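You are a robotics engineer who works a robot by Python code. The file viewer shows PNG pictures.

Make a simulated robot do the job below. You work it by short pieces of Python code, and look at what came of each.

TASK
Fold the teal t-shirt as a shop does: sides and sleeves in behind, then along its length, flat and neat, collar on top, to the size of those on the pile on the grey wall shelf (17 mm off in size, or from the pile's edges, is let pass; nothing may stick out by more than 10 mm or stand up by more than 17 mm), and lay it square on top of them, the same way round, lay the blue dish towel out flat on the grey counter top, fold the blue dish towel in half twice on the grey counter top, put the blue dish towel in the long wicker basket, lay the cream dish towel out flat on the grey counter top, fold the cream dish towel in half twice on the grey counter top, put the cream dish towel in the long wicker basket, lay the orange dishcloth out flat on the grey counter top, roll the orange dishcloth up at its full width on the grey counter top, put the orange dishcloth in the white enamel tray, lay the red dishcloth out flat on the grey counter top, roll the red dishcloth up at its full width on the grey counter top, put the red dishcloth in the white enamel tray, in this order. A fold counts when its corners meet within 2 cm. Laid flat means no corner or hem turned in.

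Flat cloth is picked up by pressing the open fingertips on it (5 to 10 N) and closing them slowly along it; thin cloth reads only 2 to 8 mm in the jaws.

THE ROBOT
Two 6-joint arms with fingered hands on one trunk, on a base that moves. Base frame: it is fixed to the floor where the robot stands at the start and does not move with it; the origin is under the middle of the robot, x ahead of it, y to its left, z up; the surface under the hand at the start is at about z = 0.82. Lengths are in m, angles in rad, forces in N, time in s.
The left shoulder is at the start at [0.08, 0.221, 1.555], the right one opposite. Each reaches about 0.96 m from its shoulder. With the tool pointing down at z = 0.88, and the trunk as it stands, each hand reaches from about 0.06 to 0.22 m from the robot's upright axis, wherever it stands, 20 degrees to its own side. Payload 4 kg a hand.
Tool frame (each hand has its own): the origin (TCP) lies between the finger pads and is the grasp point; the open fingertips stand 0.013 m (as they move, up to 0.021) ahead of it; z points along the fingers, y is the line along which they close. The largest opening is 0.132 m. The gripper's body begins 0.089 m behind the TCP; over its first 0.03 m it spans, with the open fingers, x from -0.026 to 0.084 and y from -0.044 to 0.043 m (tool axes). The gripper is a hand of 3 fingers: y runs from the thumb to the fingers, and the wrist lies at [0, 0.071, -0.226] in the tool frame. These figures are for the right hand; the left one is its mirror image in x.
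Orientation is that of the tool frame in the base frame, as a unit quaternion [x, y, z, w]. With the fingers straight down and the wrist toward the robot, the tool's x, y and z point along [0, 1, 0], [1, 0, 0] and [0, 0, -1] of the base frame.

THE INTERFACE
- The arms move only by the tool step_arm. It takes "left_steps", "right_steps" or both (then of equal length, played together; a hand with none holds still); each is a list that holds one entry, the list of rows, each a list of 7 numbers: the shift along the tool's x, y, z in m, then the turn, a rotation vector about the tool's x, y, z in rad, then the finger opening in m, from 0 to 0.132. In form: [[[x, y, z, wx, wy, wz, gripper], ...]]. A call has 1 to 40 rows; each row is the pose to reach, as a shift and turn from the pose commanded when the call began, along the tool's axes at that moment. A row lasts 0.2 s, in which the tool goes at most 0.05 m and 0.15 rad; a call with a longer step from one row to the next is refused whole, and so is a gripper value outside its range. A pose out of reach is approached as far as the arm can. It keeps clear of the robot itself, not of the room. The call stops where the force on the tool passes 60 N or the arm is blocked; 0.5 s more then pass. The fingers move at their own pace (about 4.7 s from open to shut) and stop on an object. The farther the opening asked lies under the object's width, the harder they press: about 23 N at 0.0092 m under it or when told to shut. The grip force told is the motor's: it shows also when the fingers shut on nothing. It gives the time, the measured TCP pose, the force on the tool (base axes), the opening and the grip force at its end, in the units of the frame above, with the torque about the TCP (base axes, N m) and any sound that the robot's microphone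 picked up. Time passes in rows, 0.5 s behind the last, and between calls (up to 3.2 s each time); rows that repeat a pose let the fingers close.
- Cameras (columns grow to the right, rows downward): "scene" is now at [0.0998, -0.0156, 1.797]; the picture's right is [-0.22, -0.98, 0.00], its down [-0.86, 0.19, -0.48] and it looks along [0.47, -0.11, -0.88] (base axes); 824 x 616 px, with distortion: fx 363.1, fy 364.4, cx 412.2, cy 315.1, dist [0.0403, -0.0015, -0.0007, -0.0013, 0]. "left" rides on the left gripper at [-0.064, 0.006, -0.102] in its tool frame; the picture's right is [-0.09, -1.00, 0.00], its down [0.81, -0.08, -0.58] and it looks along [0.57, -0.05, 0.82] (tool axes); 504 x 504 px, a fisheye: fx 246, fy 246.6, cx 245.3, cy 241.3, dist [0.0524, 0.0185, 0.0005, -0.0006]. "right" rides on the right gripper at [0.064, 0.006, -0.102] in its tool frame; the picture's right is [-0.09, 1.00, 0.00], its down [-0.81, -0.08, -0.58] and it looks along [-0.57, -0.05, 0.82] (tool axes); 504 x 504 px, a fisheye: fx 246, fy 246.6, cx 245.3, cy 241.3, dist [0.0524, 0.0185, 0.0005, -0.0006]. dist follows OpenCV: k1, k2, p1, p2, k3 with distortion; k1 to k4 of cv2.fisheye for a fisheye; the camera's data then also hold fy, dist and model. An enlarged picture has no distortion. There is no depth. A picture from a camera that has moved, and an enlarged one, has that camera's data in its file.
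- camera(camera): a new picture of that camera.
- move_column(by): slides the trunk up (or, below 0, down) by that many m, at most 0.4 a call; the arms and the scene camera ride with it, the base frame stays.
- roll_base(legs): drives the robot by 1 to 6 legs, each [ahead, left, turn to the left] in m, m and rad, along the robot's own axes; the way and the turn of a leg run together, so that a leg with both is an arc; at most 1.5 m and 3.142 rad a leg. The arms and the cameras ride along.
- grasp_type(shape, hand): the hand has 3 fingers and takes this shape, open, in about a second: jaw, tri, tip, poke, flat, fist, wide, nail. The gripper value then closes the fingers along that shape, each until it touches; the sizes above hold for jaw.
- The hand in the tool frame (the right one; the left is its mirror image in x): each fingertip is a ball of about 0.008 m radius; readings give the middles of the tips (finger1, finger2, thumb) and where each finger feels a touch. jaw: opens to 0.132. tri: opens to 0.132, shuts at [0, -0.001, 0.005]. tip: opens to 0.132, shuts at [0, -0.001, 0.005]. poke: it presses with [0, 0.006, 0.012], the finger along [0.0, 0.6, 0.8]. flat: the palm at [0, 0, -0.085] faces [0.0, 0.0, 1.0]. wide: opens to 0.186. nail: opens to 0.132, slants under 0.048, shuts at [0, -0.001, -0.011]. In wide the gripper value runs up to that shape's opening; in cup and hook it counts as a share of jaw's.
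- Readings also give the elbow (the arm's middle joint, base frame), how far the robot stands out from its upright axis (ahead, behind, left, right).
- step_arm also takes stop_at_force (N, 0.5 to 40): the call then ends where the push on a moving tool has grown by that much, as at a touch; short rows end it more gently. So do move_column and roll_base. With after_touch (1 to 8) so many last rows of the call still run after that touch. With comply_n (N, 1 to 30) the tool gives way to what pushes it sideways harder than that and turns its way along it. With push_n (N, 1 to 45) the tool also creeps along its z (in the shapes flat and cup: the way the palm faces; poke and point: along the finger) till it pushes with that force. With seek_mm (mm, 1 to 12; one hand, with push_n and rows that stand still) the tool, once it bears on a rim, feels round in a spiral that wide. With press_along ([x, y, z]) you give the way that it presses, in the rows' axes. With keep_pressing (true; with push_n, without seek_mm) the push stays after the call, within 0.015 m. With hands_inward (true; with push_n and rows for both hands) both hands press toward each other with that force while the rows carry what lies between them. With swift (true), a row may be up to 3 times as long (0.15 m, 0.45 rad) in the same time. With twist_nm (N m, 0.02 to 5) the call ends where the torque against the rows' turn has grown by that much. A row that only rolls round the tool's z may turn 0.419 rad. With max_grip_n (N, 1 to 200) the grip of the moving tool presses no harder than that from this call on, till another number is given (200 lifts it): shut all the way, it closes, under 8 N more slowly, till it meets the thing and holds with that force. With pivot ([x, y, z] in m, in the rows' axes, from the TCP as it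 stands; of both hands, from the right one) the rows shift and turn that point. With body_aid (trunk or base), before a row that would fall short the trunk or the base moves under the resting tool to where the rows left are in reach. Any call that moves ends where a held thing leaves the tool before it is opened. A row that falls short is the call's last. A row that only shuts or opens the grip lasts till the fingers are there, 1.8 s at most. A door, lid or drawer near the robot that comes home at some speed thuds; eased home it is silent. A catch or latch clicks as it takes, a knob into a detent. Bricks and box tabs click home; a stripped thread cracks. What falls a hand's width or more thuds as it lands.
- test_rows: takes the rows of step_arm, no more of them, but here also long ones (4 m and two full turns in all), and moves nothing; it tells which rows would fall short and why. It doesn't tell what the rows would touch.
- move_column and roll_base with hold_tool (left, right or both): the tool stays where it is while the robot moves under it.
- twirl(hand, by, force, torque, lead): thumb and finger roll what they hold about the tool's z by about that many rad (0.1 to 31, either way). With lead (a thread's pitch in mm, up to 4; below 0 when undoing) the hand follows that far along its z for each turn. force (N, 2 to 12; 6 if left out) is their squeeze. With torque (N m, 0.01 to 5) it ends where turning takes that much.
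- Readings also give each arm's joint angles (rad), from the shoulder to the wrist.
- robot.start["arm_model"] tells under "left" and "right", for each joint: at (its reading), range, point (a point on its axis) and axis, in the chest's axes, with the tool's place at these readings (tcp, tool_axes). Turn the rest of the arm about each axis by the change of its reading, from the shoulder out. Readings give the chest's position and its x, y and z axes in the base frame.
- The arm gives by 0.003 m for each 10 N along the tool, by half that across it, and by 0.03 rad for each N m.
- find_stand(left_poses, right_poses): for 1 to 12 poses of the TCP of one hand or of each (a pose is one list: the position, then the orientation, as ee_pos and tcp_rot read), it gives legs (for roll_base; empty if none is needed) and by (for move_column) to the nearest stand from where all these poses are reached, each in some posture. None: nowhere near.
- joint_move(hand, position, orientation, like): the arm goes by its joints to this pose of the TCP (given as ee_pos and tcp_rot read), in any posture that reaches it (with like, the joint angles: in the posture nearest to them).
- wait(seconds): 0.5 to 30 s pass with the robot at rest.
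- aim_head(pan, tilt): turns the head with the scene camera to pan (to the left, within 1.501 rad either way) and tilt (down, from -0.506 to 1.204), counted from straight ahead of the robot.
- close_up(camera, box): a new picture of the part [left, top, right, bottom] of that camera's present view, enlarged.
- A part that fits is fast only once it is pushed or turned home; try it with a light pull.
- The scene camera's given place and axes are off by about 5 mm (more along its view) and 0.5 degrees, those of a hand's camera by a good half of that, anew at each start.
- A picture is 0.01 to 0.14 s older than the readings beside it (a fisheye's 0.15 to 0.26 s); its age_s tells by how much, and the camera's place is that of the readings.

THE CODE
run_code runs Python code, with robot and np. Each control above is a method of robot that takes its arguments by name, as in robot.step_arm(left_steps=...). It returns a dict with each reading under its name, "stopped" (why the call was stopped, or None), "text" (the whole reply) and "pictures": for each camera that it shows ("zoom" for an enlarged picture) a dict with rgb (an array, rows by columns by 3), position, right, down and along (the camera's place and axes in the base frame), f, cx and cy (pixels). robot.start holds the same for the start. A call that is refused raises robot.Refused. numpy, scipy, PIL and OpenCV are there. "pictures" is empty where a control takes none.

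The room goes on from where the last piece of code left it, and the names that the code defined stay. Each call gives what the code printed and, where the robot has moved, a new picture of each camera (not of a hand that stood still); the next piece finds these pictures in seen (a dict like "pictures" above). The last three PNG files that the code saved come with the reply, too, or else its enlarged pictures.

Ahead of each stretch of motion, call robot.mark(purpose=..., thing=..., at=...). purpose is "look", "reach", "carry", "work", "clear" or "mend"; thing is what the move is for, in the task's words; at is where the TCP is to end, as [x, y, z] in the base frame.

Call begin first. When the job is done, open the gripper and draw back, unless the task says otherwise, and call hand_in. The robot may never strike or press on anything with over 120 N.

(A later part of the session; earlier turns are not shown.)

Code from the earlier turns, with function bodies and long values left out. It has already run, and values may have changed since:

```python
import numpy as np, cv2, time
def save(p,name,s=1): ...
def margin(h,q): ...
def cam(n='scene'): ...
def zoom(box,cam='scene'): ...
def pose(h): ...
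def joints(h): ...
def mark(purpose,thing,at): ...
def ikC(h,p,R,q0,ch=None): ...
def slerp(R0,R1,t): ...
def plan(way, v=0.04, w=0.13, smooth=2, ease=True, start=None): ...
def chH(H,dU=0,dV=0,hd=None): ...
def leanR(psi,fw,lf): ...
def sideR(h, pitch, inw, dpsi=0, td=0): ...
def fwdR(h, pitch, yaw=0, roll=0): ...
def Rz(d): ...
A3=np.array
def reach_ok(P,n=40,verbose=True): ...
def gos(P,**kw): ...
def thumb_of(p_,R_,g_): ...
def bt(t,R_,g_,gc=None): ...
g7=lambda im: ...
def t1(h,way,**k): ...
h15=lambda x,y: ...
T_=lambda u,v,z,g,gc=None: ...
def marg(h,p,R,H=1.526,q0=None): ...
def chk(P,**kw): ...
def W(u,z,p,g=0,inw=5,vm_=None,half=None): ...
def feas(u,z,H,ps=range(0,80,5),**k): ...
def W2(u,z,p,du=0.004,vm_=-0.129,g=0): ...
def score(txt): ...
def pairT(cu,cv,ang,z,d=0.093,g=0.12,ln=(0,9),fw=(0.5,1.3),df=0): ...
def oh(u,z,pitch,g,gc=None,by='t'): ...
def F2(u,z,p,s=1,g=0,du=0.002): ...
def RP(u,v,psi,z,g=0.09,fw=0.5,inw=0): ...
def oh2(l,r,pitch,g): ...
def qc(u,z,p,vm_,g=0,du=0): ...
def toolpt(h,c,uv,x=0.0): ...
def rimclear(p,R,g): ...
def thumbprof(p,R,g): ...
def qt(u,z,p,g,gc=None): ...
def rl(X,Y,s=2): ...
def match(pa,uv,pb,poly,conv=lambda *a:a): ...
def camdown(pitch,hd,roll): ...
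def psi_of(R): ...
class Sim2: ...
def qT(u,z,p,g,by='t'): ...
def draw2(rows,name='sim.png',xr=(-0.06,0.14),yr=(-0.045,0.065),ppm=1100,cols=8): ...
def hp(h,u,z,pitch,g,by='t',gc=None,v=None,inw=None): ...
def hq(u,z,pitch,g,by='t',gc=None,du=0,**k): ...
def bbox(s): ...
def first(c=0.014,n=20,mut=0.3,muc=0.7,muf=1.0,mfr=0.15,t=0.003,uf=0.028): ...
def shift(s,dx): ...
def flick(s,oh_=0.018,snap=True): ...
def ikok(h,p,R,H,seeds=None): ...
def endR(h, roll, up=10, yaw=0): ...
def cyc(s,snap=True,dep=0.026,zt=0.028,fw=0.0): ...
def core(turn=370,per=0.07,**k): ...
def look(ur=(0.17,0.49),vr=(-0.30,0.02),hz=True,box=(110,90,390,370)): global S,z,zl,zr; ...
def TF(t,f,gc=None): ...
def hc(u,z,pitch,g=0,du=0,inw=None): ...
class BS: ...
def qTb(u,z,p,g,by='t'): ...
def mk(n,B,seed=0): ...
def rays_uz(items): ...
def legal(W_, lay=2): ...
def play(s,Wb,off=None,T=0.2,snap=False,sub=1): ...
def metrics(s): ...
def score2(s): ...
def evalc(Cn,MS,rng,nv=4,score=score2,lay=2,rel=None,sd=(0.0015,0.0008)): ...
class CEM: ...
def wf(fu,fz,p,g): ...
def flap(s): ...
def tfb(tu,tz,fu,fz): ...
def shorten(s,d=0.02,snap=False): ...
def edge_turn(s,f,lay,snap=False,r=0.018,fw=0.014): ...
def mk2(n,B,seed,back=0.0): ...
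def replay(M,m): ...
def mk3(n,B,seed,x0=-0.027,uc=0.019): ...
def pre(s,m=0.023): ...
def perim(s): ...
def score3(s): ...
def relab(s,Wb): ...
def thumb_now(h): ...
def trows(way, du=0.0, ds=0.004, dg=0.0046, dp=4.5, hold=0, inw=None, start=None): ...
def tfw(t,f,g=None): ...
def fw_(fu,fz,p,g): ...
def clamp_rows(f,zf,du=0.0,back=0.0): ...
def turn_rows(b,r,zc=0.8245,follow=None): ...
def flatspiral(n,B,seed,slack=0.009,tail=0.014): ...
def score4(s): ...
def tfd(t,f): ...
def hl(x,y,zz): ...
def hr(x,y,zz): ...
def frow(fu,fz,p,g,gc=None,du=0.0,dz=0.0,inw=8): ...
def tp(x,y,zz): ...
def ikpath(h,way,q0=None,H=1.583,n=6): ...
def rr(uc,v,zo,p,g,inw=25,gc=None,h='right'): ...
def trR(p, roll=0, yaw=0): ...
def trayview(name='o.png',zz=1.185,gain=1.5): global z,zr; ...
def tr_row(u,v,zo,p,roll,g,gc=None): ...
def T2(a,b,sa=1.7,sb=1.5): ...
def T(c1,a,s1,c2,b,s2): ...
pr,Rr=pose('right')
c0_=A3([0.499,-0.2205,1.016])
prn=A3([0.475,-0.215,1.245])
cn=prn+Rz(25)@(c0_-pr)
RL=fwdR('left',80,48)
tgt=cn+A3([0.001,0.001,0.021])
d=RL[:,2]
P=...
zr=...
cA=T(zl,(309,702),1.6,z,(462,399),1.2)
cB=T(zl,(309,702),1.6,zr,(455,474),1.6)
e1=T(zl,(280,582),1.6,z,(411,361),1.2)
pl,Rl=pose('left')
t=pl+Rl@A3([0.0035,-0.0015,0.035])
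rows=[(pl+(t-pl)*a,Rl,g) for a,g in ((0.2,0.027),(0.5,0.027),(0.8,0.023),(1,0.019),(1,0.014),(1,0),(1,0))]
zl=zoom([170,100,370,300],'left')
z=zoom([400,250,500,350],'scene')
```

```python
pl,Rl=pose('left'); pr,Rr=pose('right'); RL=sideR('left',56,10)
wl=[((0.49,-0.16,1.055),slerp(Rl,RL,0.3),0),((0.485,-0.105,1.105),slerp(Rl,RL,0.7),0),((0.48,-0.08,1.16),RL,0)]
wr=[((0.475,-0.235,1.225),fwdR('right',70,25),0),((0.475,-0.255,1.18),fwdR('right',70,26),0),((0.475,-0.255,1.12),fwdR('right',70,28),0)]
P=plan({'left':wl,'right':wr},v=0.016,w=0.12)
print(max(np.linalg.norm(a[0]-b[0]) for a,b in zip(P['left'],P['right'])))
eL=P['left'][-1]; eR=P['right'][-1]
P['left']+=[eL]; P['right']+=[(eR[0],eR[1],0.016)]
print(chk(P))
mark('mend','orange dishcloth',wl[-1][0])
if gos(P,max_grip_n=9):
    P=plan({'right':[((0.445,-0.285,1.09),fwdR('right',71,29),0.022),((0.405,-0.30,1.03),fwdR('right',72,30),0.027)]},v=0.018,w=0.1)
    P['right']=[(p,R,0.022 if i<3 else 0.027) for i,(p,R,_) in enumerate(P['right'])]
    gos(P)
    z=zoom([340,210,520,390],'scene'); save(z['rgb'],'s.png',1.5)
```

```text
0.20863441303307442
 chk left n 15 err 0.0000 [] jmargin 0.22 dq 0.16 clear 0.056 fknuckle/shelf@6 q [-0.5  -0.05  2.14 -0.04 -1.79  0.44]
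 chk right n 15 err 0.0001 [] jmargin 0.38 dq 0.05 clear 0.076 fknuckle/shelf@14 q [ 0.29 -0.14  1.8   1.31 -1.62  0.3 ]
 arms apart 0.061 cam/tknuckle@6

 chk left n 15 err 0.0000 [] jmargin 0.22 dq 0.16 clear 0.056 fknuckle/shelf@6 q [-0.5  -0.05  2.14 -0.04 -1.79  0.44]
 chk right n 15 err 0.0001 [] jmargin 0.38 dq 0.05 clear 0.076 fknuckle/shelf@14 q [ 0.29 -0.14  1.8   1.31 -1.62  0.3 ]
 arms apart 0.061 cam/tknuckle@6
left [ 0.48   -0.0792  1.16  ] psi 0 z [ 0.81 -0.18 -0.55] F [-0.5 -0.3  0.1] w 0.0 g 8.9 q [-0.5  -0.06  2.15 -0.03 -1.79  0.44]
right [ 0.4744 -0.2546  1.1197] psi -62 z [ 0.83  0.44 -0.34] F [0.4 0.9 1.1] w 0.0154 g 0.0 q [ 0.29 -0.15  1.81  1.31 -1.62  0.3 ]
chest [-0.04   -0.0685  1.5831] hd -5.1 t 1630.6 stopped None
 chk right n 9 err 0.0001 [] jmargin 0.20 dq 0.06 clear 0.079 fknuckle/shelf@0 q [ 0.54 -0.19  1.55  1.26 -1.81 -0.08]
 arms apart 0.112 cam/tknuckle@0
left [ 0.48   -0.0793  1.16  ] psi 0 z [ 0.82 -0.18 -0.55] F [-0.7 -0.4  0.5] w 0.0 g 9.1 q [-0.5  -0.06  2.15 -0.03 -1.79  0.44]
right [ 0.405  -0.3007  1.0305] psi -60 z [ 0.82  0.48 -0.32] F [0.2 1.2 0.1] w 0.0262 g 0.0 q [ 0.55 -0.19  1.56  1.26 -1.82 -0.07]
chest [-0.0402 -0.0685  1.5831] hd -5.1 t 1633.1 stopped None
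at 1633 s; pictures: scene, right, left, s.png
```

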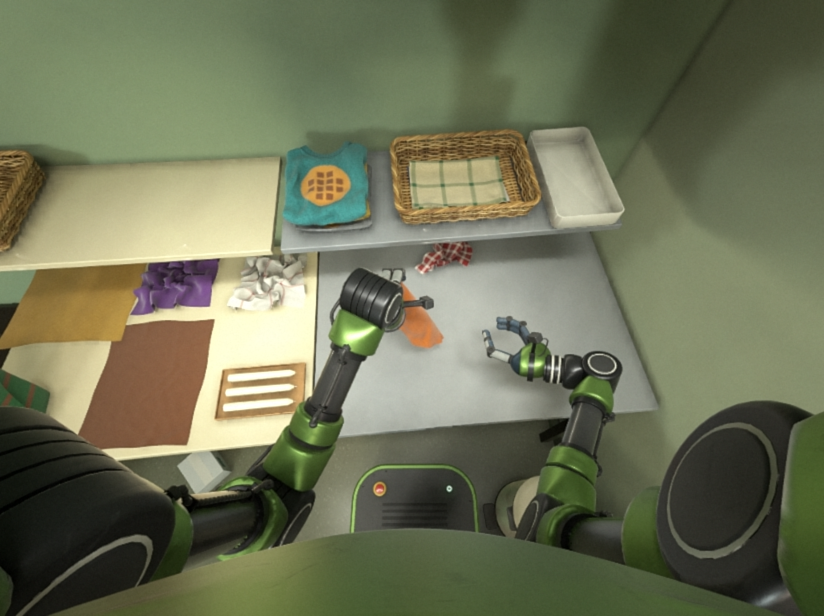

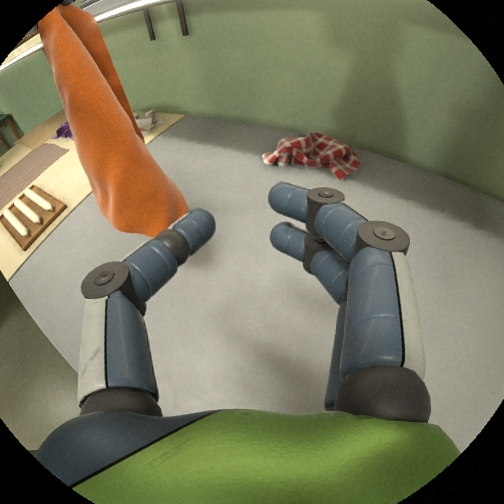

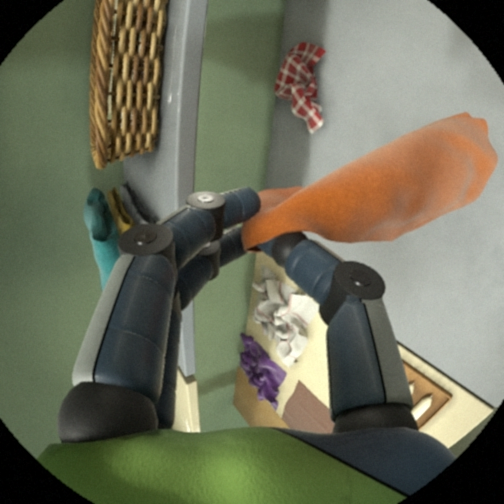

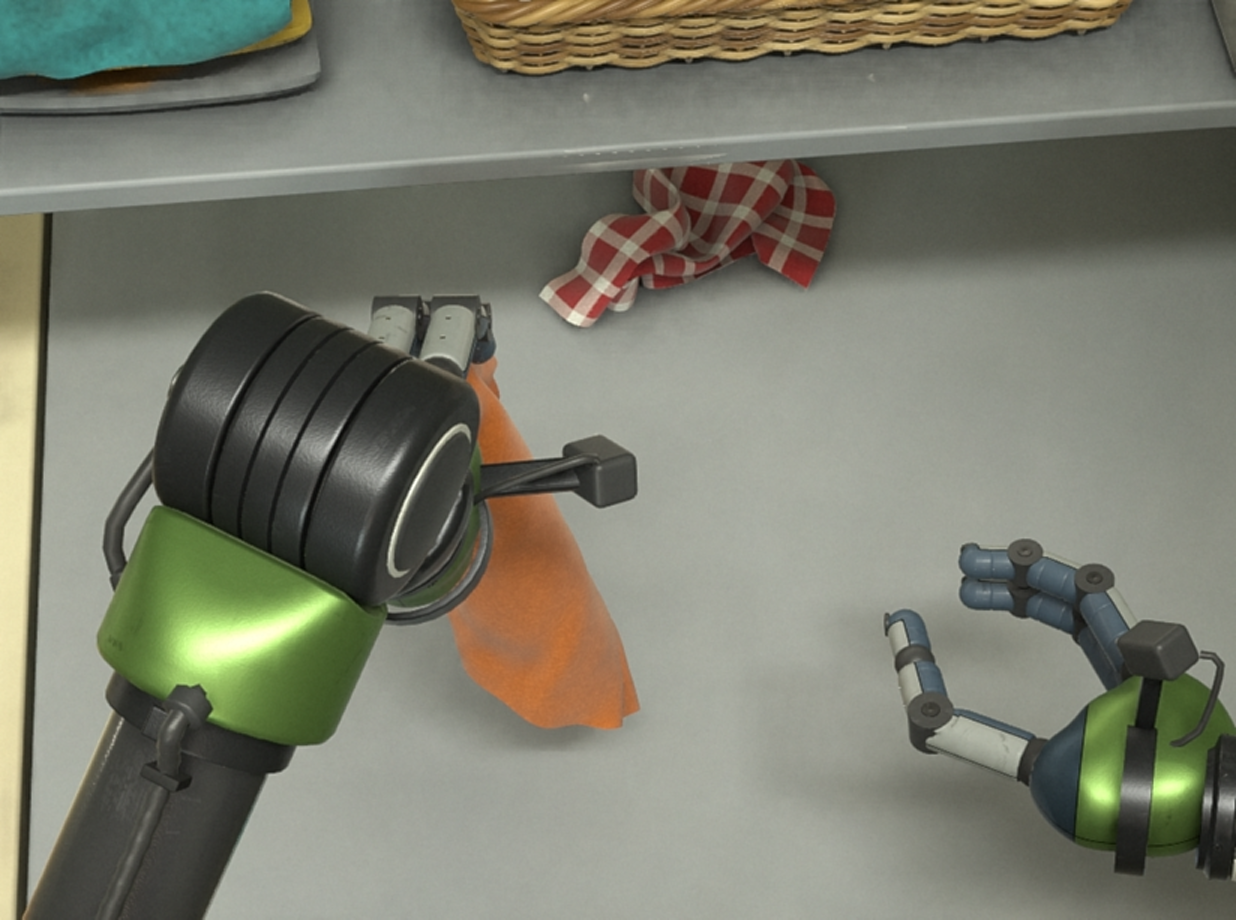

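```python
zr=zoom([10,0,240,260],'right'); save(zr['rgb'],'r.png',2.0)
zl=zoom([230,70,504,300],'left'); save(zl['rgb'],'l.png',1.8)
z=zoom([390,280,460,360],'scene'); save(z['rgb'],'s.png',1.2)
```

```text
at 1638 s; pictures: r.png, l.png, s.png
```

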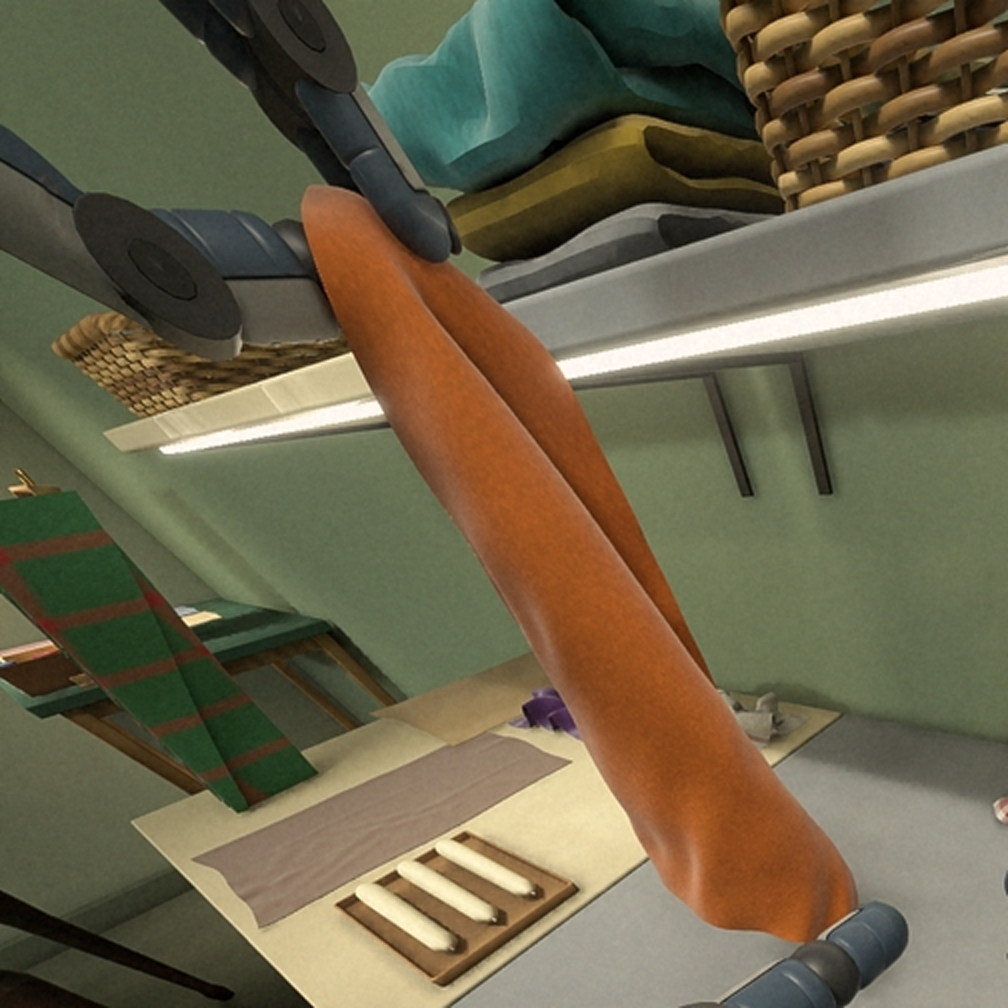

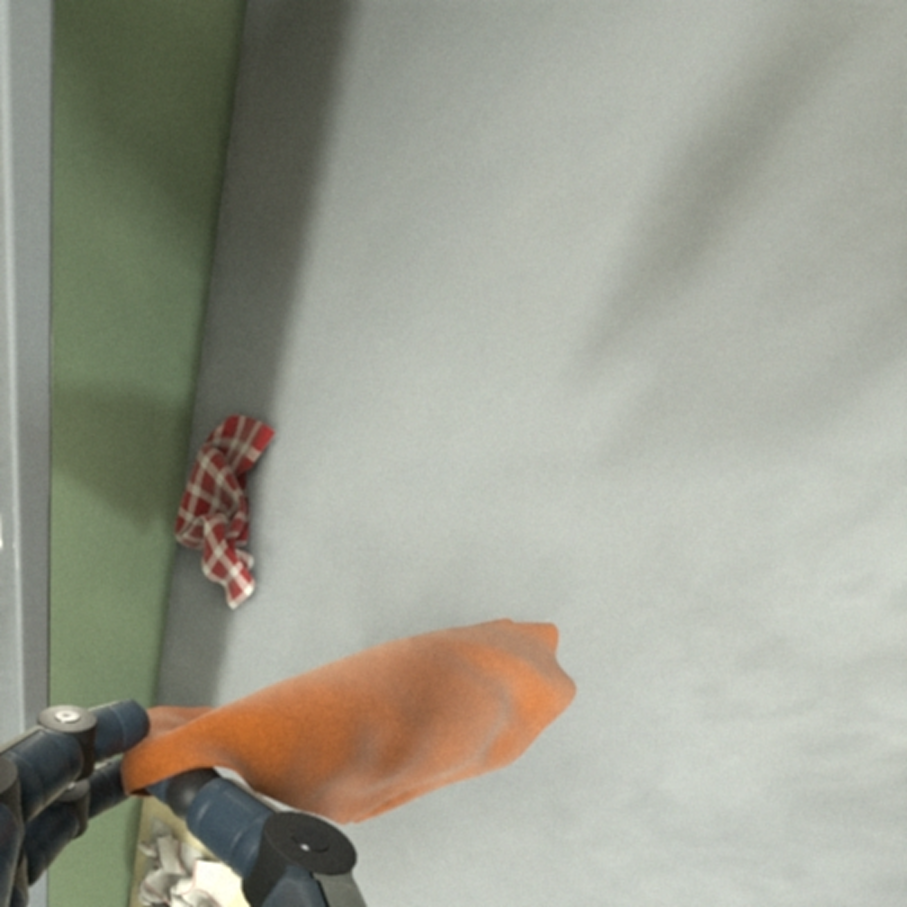

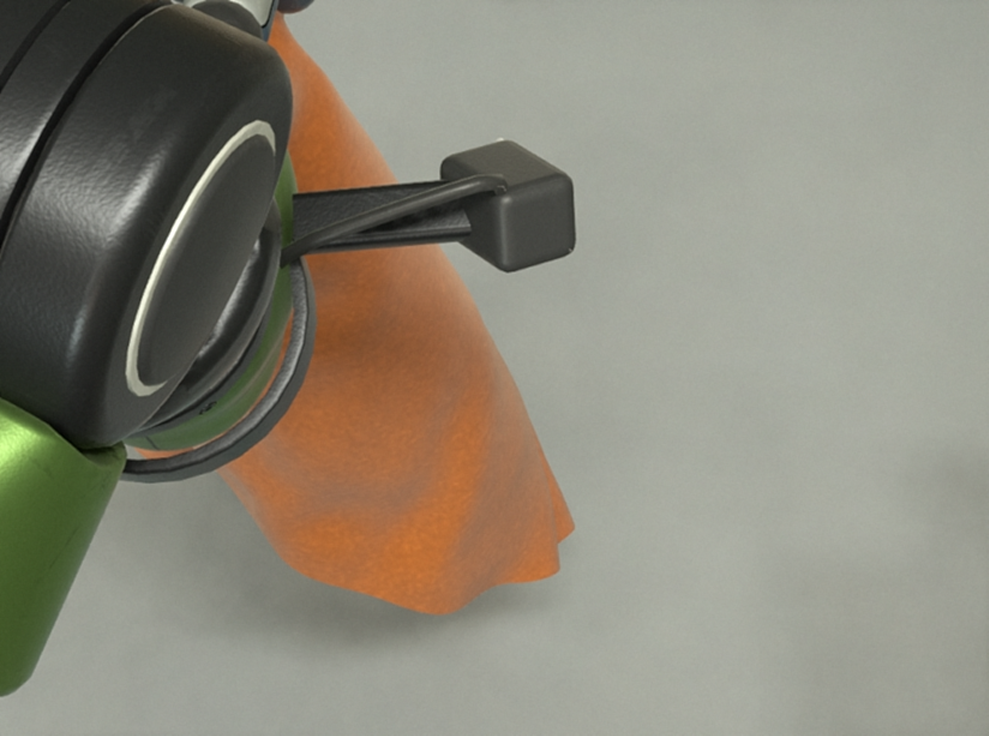

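```python
wl=[((0.48,-0.07,1.162),leanR(35,52,-8),0),((0.485,-0.055,1.165),leanR(70,48,-10),0),((0.495,-0.04,1.168),Rz(20)@leanR(92,43,-12),0)]
P=plan({'left':wl},v=0.016,w=0.13); print(chk(P))
if '[]' in chk(P):
    gos(P,max_grip_n=9)
    zr=zoom([0,0,240,260],'right'); save(zr['rgb'],'r.png',2.0)
    z=zoom([340,250,460,370],'scene'); save(z['rgb'],'s.png',1.2)
```

```text
chk left n 18 err 0.0001 [] jmargin 0.23 dq 0.16 clear 0.071 tknuckle/shelf@17 q [-0.38 -0.2   2.19  0.23 -0.86  2.09]
 arms apart 0.188 tknuckle/tknuckle@5

 chk left n 18 err 0.0001 [] jmargin 0.23 dq 0.16 clear 0.071 tknuckle/shelf@17 q [-0.38 -0.2   2.19  0.23 -0.86  2.09]
 arms apart 0.188 tknuckle/tknuckle@5
left [ 0.4944 -0.0402  1.1678] psi 107 z [ 0.7   0.06 -0.71] F [-0.8 -1.   0.4] w 0.0 g 8.9 q [-0.38 -0.21  2.2   0.22 -0.86  2.1 ]
right [ 0.4049 -0.3007  1.0305] psi -60 z [ 0.82  0.48 -0.31] F [0.6 1.  0.5] w 0.0262 g 0.1 q [ 0.55 -0.19  1.56  1.26 -1.82 -0.08]
chest [-0.0404 -0.0684  1.5831] hd -5.1 t 1645.8 stopped None
at 1647 s; pictures: scene, left, r.png, s.png
```

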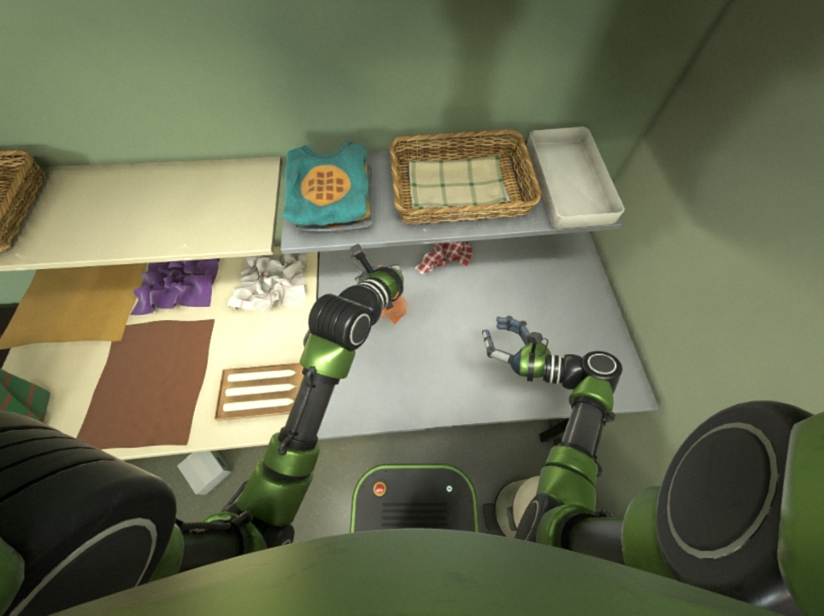

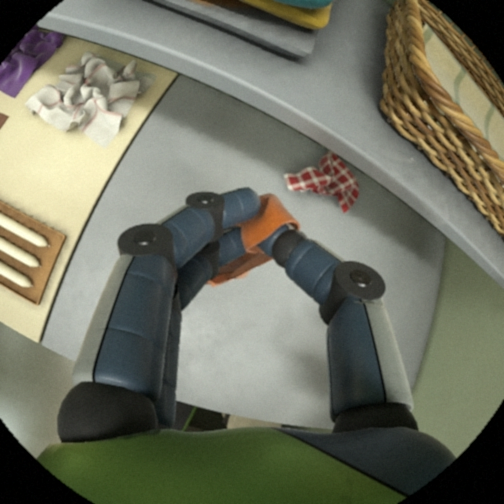

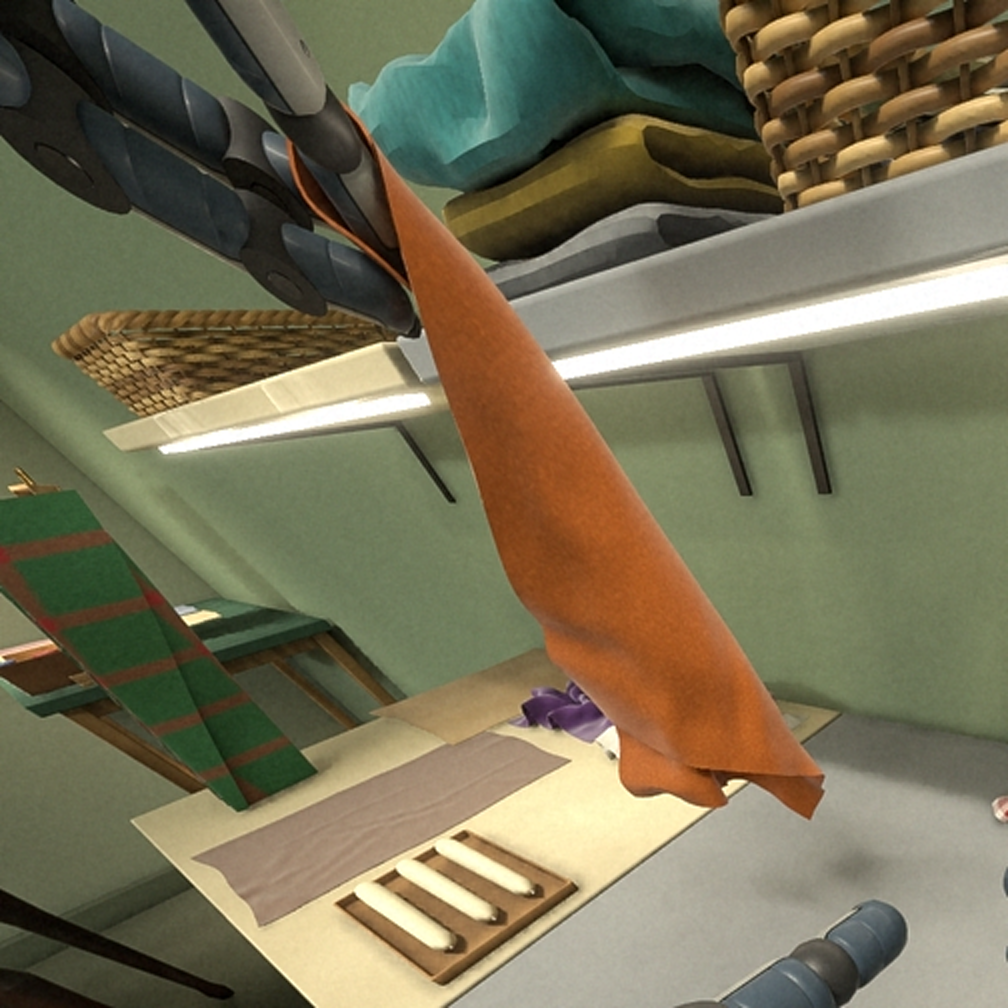

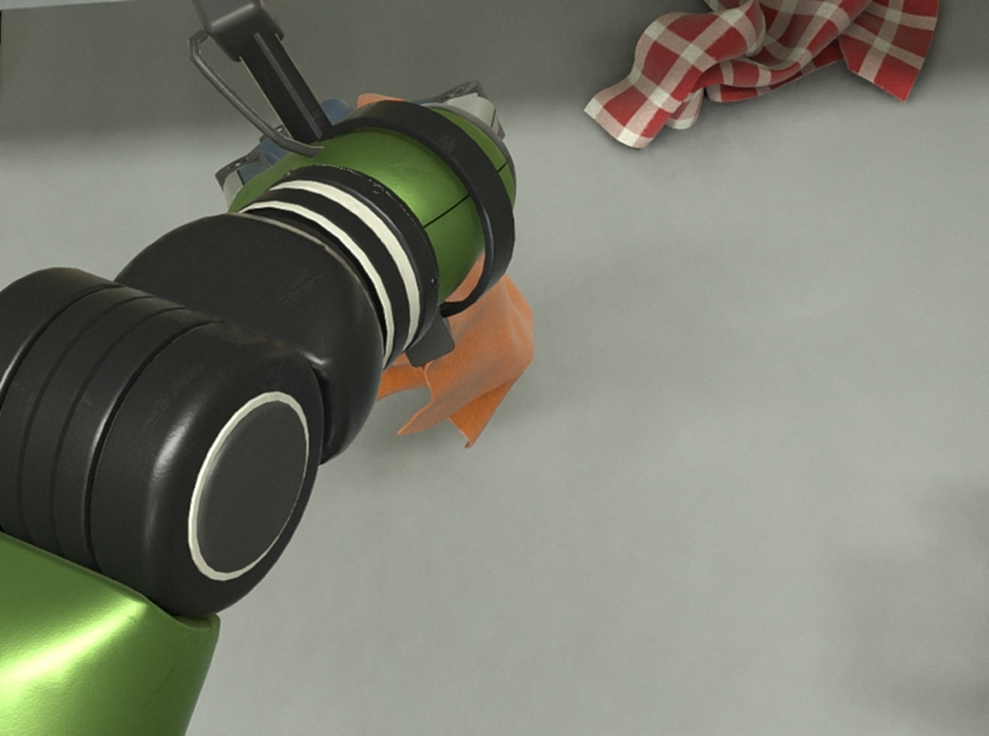

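```python
zr=zoom([80,110,190,220],'right'); save(zr['rgb'],'r.png',2.0)
z=zoom([372,288,420,332],'scene'); save(z['rgb'],'s.png',1.2)
zl=zoom([190,170,320,310],'left'); save(zl['rgb'],'l.png',1.6)
```

```text
at 1652 s; pictures: r.png, s.png, l.png
```

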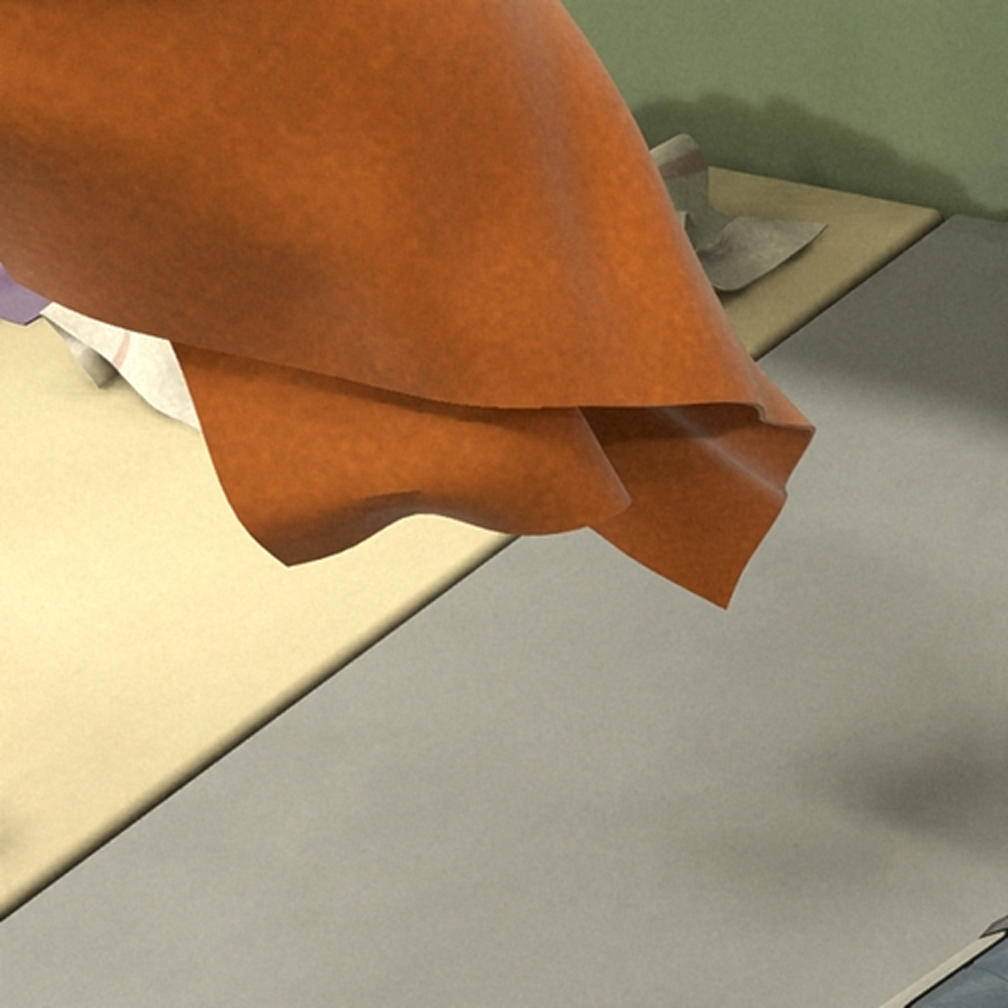

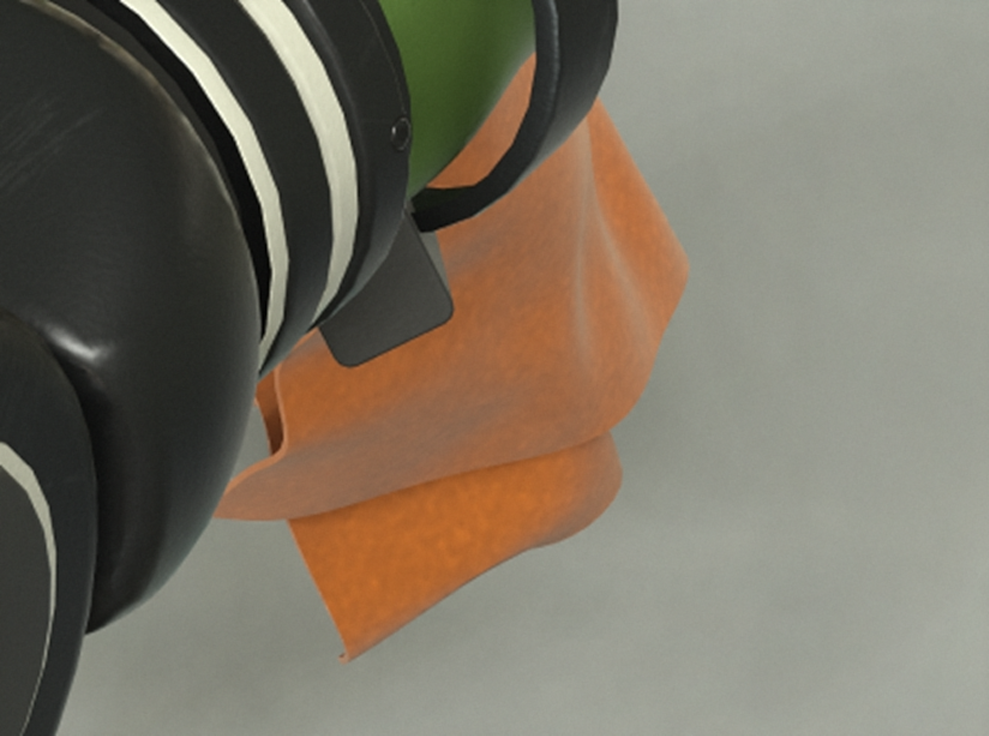

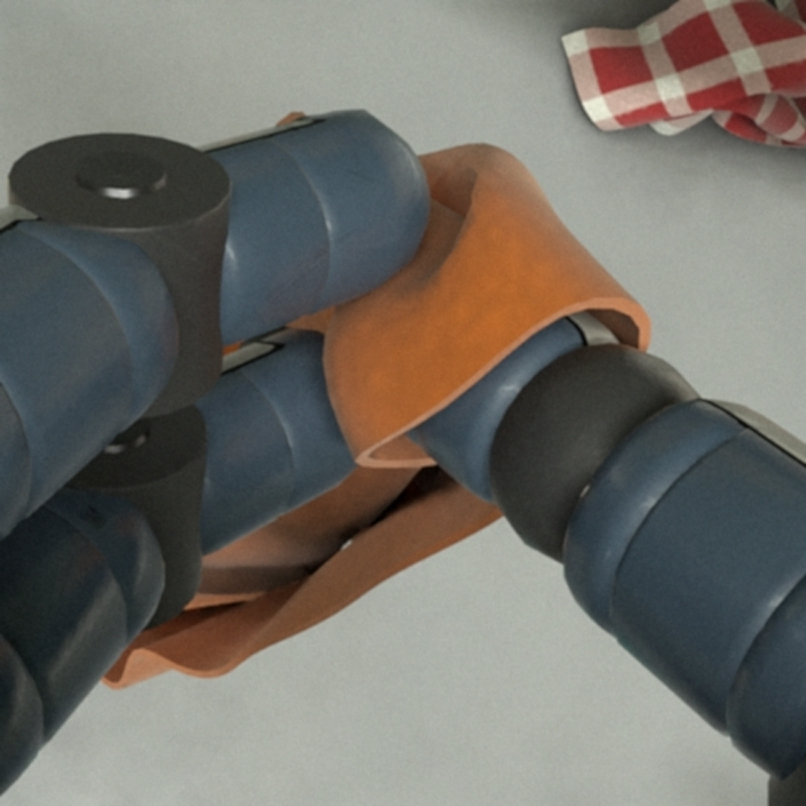

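```python
zr=zoom([50,80,160,190],'right'); save(zr['rgb'],'r.png',1.6)
z=zoom([372,288,420,332],'scene'); save(z['rgb'],'s.png',1.2)
pl,Rl=pose('left'); print(pl)
for nm,R_,p_ in (('a',Rz(35)@leanR(120,40,-14),(0.505,-0.02,1.175)),('b',Rz(45)@leanR(125,40,-14),(0.505,-0.02,1.175)),('c',Rz(45)@leanR(135,40,-14),(0.505,-0.02,1.175)),('d',Rz(55)@leanR(135,36,-18),(0.505,-0.0,1.175))):
    print(nm,chk(plan({'left':[(p_,R_,0)]},v=0.016,w=0.1)))
```

```text
[ 0.4944 -0.0402  1.1678]
a  chk left n 10 err 0.0792 [7, 8, 9] jmargin 0.00 dq 0.16 clear 0.056 tknuckle/shelf@7 q [-0.51 -0.16  2.14 -0.62 -0.77  3.  ]
 arms apart 0.248 palm/tknuckle@0

b  chk left n 12 err 0.1829 [6, 7, 8, 9, 10, 11] jmargin 0.00 dq 0.18 clear 0.055 tknuckle/shelf@6 q [-0.62 -0.06  2.06 -0.95 -0.99  3.  ]
 arms apart 0.248 palm/tknuckle@2

c  chk left n 14 err 0.2465 [6, 7, 8, 9, 10, 11, 12, 13] jmargin 0.00 dq 0.18 clear 0.057 tknuckle/shelf@6 q [-0.66 -0.02  2.02 -1.08 -1.08  3.  ]
 arms apart 0.234 wrist/cam@13

d  chk left n 15 err 0.2786 [6, 7, 8, 9, 10, 11, 12, 13, 14] jmargin 0.00 dq 0.19 clear 0.057 tknuckle/shelf@6 q [-0.63  0.02  2.01 -1.11 -1.18  3.  ]
 arms apart 0.241 wrist/cam@14
at 1656 s; pictures: r.png, s.png
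```

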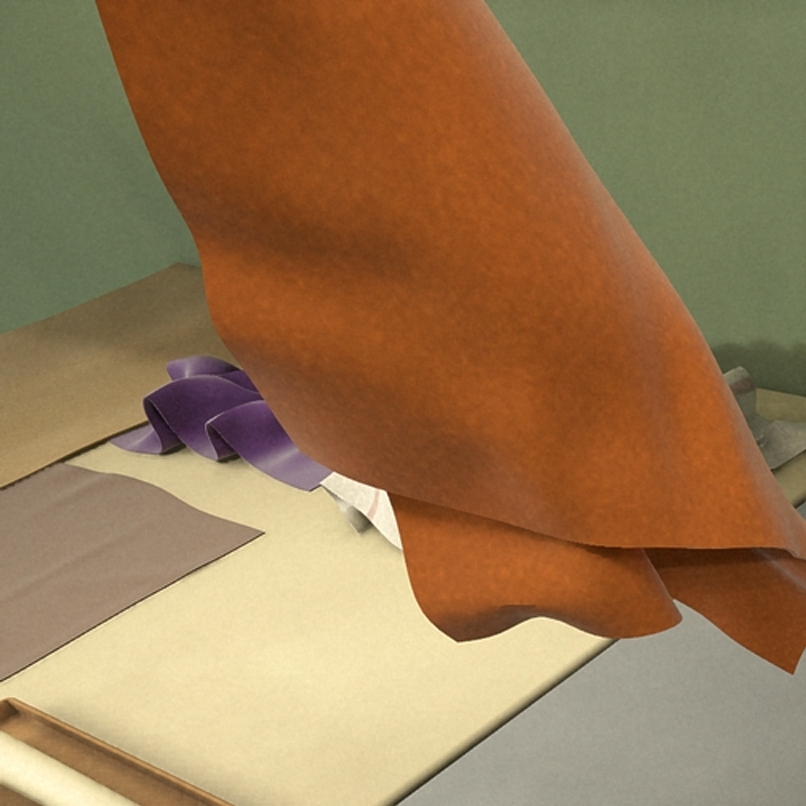

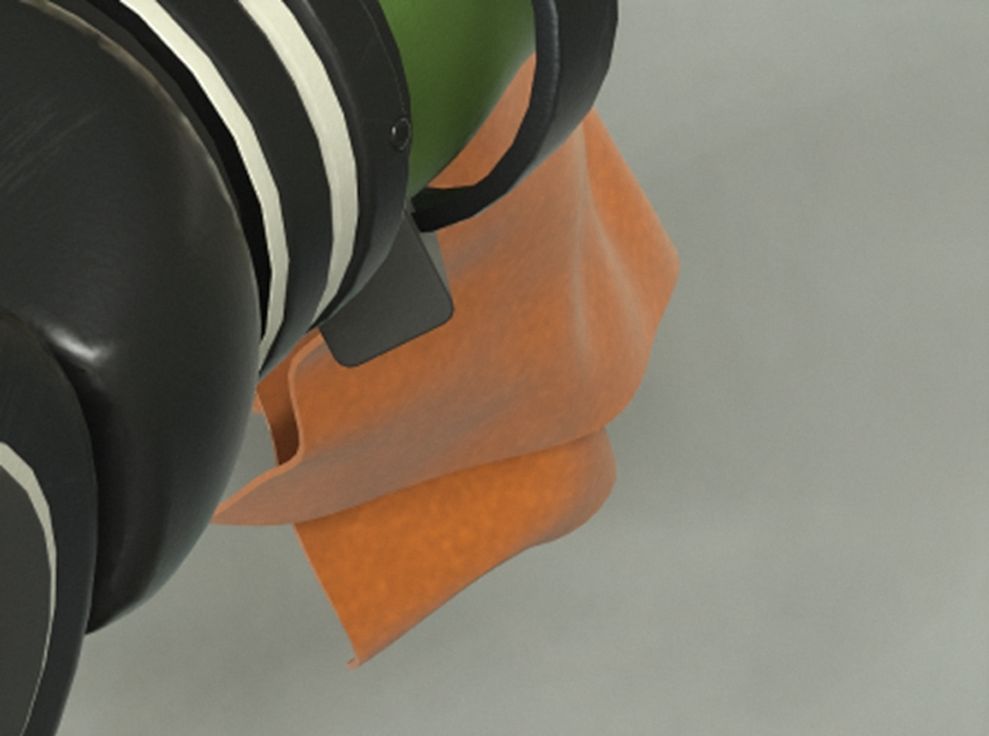

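```python
def yaz(R): return np.degrees(np.arctan2(R[1,1],R[0,1]))
print('now',yaz(Rl))
best=[]
for v in (-0.06,-0.12,-0.18):
  for fw in (30,40,50):
    for lf in (-30,-20,-10,0,10):
        q=np.array(joints('left'),float); ok=None
        for psi in range(100,175,5):
            R_=leanR(psi,fw,lf); r=ikC('left',A3([0.49,v,1.18]),R_,q,chH(1.583))
            if r[1]>0.001 or margin('left',r[0])<0.06: break
            q=r[0]; ok=(round(yaz(R_)),psi,v,fw,lf,np.round(q,2).tolist())
        if ok: best.append(ok)
for v in (-0.06,-0.12,-0.18): print(sorted([b for b in best if b[2]==v],reverse=True)[:3])
for v in (-0.10,-0.16,-0.22):
  for p in (45,55,65):
    q=np.array(joints('right'),float); out=[]
    for hd in range(30,-41,-5):
        for _ in range(2): r=ikC('right',A3([0.44,v,0.99]),fwdR('right',p,hd),q,chH(1.583)); q=r[0]
        if r[1]<0.001 and margin('right',q)>0.05: out.append(hd)
    print(v,p,out[:1],out[-1:],np.round(q,2))
```

```text
now 107.38349127361003
[(161, 155, -0.06, 40, -30, [-0.25, -0.3, 0.0, 2.15, 0.55, -0.34, 2.77]), (161, 155, -0.06, 30, -30, [-0.2, -0.22, 0.0, 2.18, 0.49, -0.61, 2.92]), (160, 155, -0.06, 50, -30, [-0.3, -0.35, 0.0, 2.09, 1.25, -0.09, 2.0])]
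[(148, 145, -0.12, 30, -30, [-0.35, -0.16, 0.0, 2.11, 0.44, -0.57, 2.85]), (146, 145, -0.12, 40, -30, [-0.4, -0.22, 0.0, 2.09, 0.44, -0.32, 2.75]), (141, 145, -0.12, 50, -30, [-0.45, -0.27, 0.0, 2.03, 0.8, -0.06, 2.29])]
[(142, 140, -0.18, 30, -30, [-0.49, -0.08, 0.0, 2.03, 0.29, -0.54, 2.93]), (132, 135, -0.18, 30, -20, [-0.55, -0.02, 0.0, 2.04, 0.12, -0.7, 2.91]), (131, 135, -0.18, 40, -30, [-0.53, -0.14, 0.0, 2.01, 0.38, -0.33, 2.67])]
-0.1 45 [30] [-30] [-0.85 -0.07  0.    1.58 -0.75 -0.75  3.  ]
-0.1 55 [30] [-25] [-0.93 -0.05  0.    1.48 -1.06 -0.77  3.  ]
-0.1 65 [30] [-10] [-1.   -0.01  0.    1.32 -1.35 -0.82  3.  ]
-0.16 45 [30] [-40] [-0.71 -0.17  0.    1.68 -0.63 -0.66  2.92]
-0.16 55 [30] [-30] [-0.79 -0.16  0.    1.59 -1.   -0.65  3.  ]
-0.16 65 [30] [-15] [-0.87 -0.13  0.    1.45 -1.35 -0.71  3.  ]
-0.22 45 [30] [-40] [-0.54 -0.25  0.    1.75 -0.44 -0.57  2.67]
-0.22 55 [30] [-35] [-0.62 -0.26  0.    1.67 -0.89 -0.5   3.  ]
-0.22 65 [30] [-20] [-0.71 -0.23  0.    1.55 -1.35 -0.55  3.  ]
at 1656 s; pictures: none, as the robot has not moved
```

```python
wl=[((0.497,-0.06,1.175),leanR(128,39,-17),0),((0.505,-0.08,1.185),leanR(149,35,-30),0)]
wr=[((0.385,-0.23,1.02),fwdR('right',68,26),0.027),((0.37,-0.14,1.01),fwdR('right',66,20),0.027)]
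P=plan({'left':wl,'right':wr},v=0.014,w=0.08); print(chk(P))
if chk(P).count('[]')==2:
    gos(P,max_grip_n=9)
    zr=zoom([90,0,370,260],'right'); save(zr['rgb'],'r.png',2.0)
    z=zoom([370,270,470,370],'scene'); save(z['rgb'],'s.png',1.2)
```

```text
chk left n 16 err 0.0001 [] jmargin 0.28 dq 0.08 clear 0.066 tknuckle/basket@15 q [-0.24 -0.2   2.12  0.58 -0.5   2.72]
 chk right n 16 err 0.0001 [] jmargin 0.20 dq 0.09 clear 0.167 fknuckle/shelf@0 q [-0.18 -0.46  1.76  1.37 -0.95  0.16]
 arms apart 0.155 fknuckle/cam@15

 chk left n 16 err 0.0001 [] jmargin 0.28 dq 0.08 clear 0.066 tknuckle/basket@15 q [-0.24 -0.2   2.12  0.58 -0.5   2.72]
 chk right n 16 err 0.0001 [] jmargin 0.20 dq 0.09 clear 0.167 fknuckle/shelf@0 q [-0.18 -0.46  1.76  1.37 -0.95  0.16]
 arms apart 0.155 fknuckle/cam@15
left [ 0.5054 -0.0796  1.1853] psi 153 z [ 0.55 -0.47 -0.7 ] F [-1.  -1.2  0.4] w 0.0 g 8.9 q [-0.24 -0.2   2.13  0.57 -0.51  2.72]
right [ 0.3699 -0.1397  1.0099] psi -70 z [ 0.86  0.32 -0.41] F [ 0.1  1.7 -0.2] w 0.0264 g 0.1 q [-0.19 -0.47  1.76  1.38 -0.95  0.16]
chest [-0.0408 -0.0679  1.5831] hd -5.1 t 1662.8 stopped None
at 1664 s; pictures: scene, right, left, r.png, s.png
```

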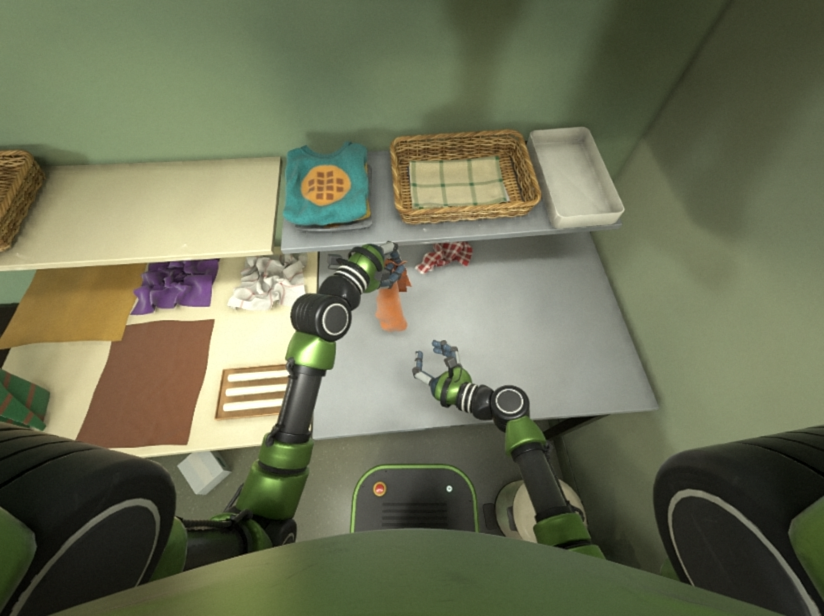

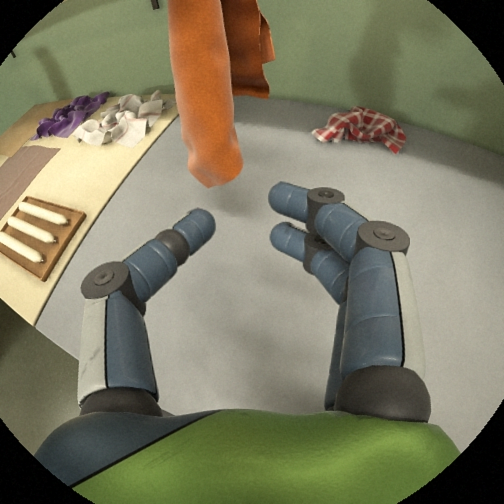

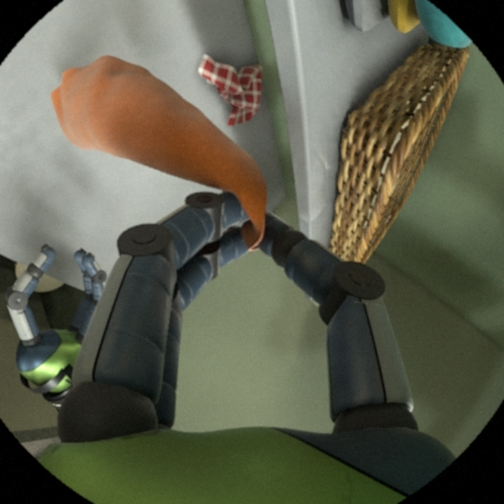

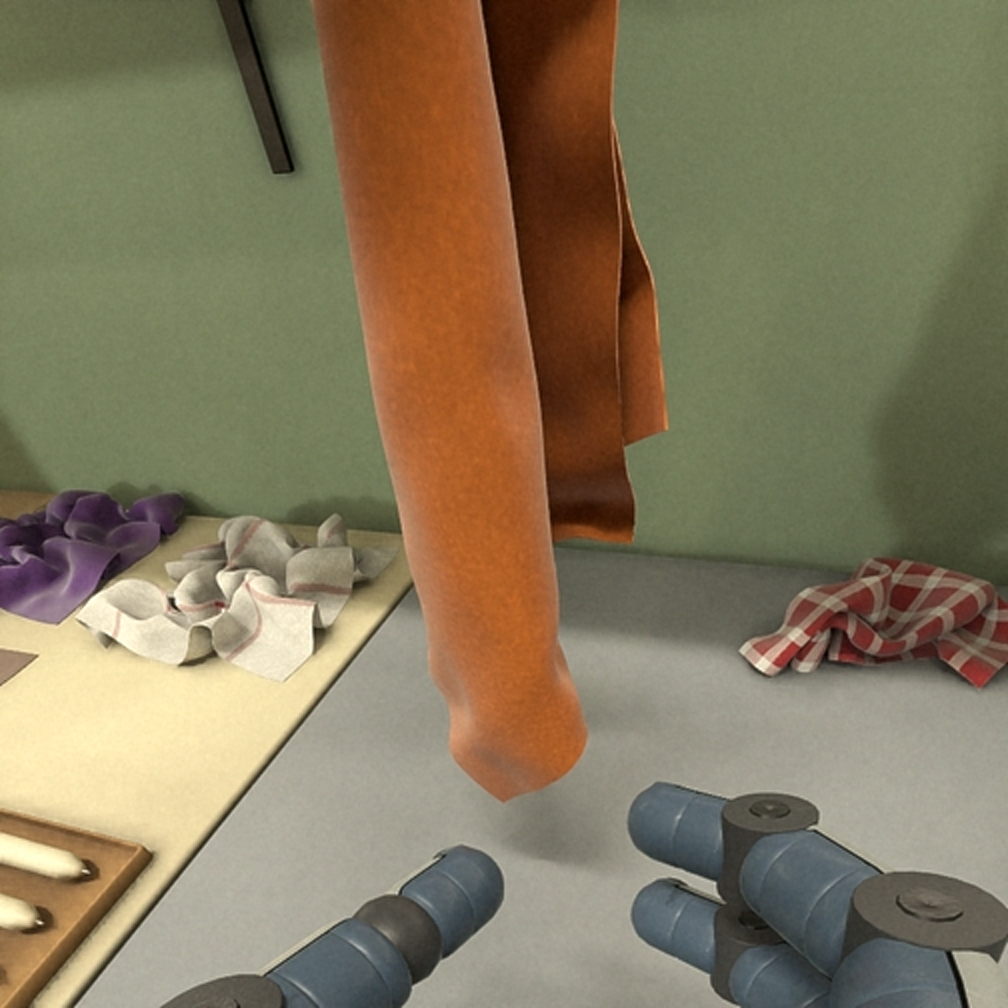

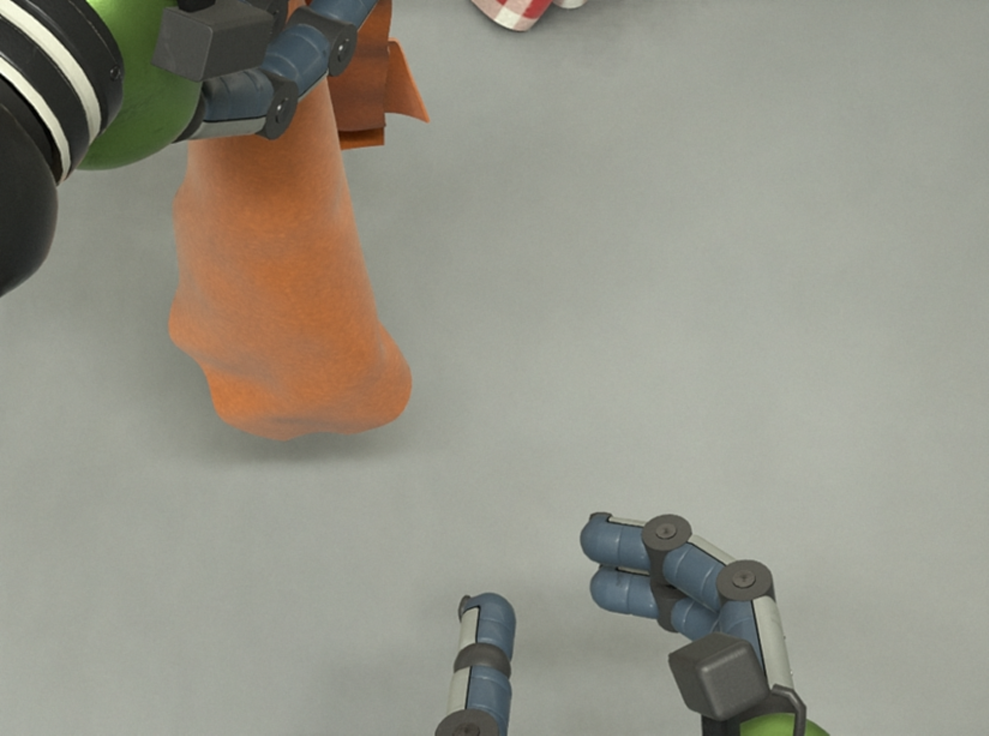

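```python
zr=zoom([170,0,330,150],'right'); save(zr['rgb'],'r.png',1.8)
z=zoom([372,262,432,322],'scene'); save(z['rgb'],'s.png',1.2)
c=cam('left'); save(c['rgb'],'l.png',1.4)
```

```text
at 1669 s; pictures: r.png, s.png, l.png
```

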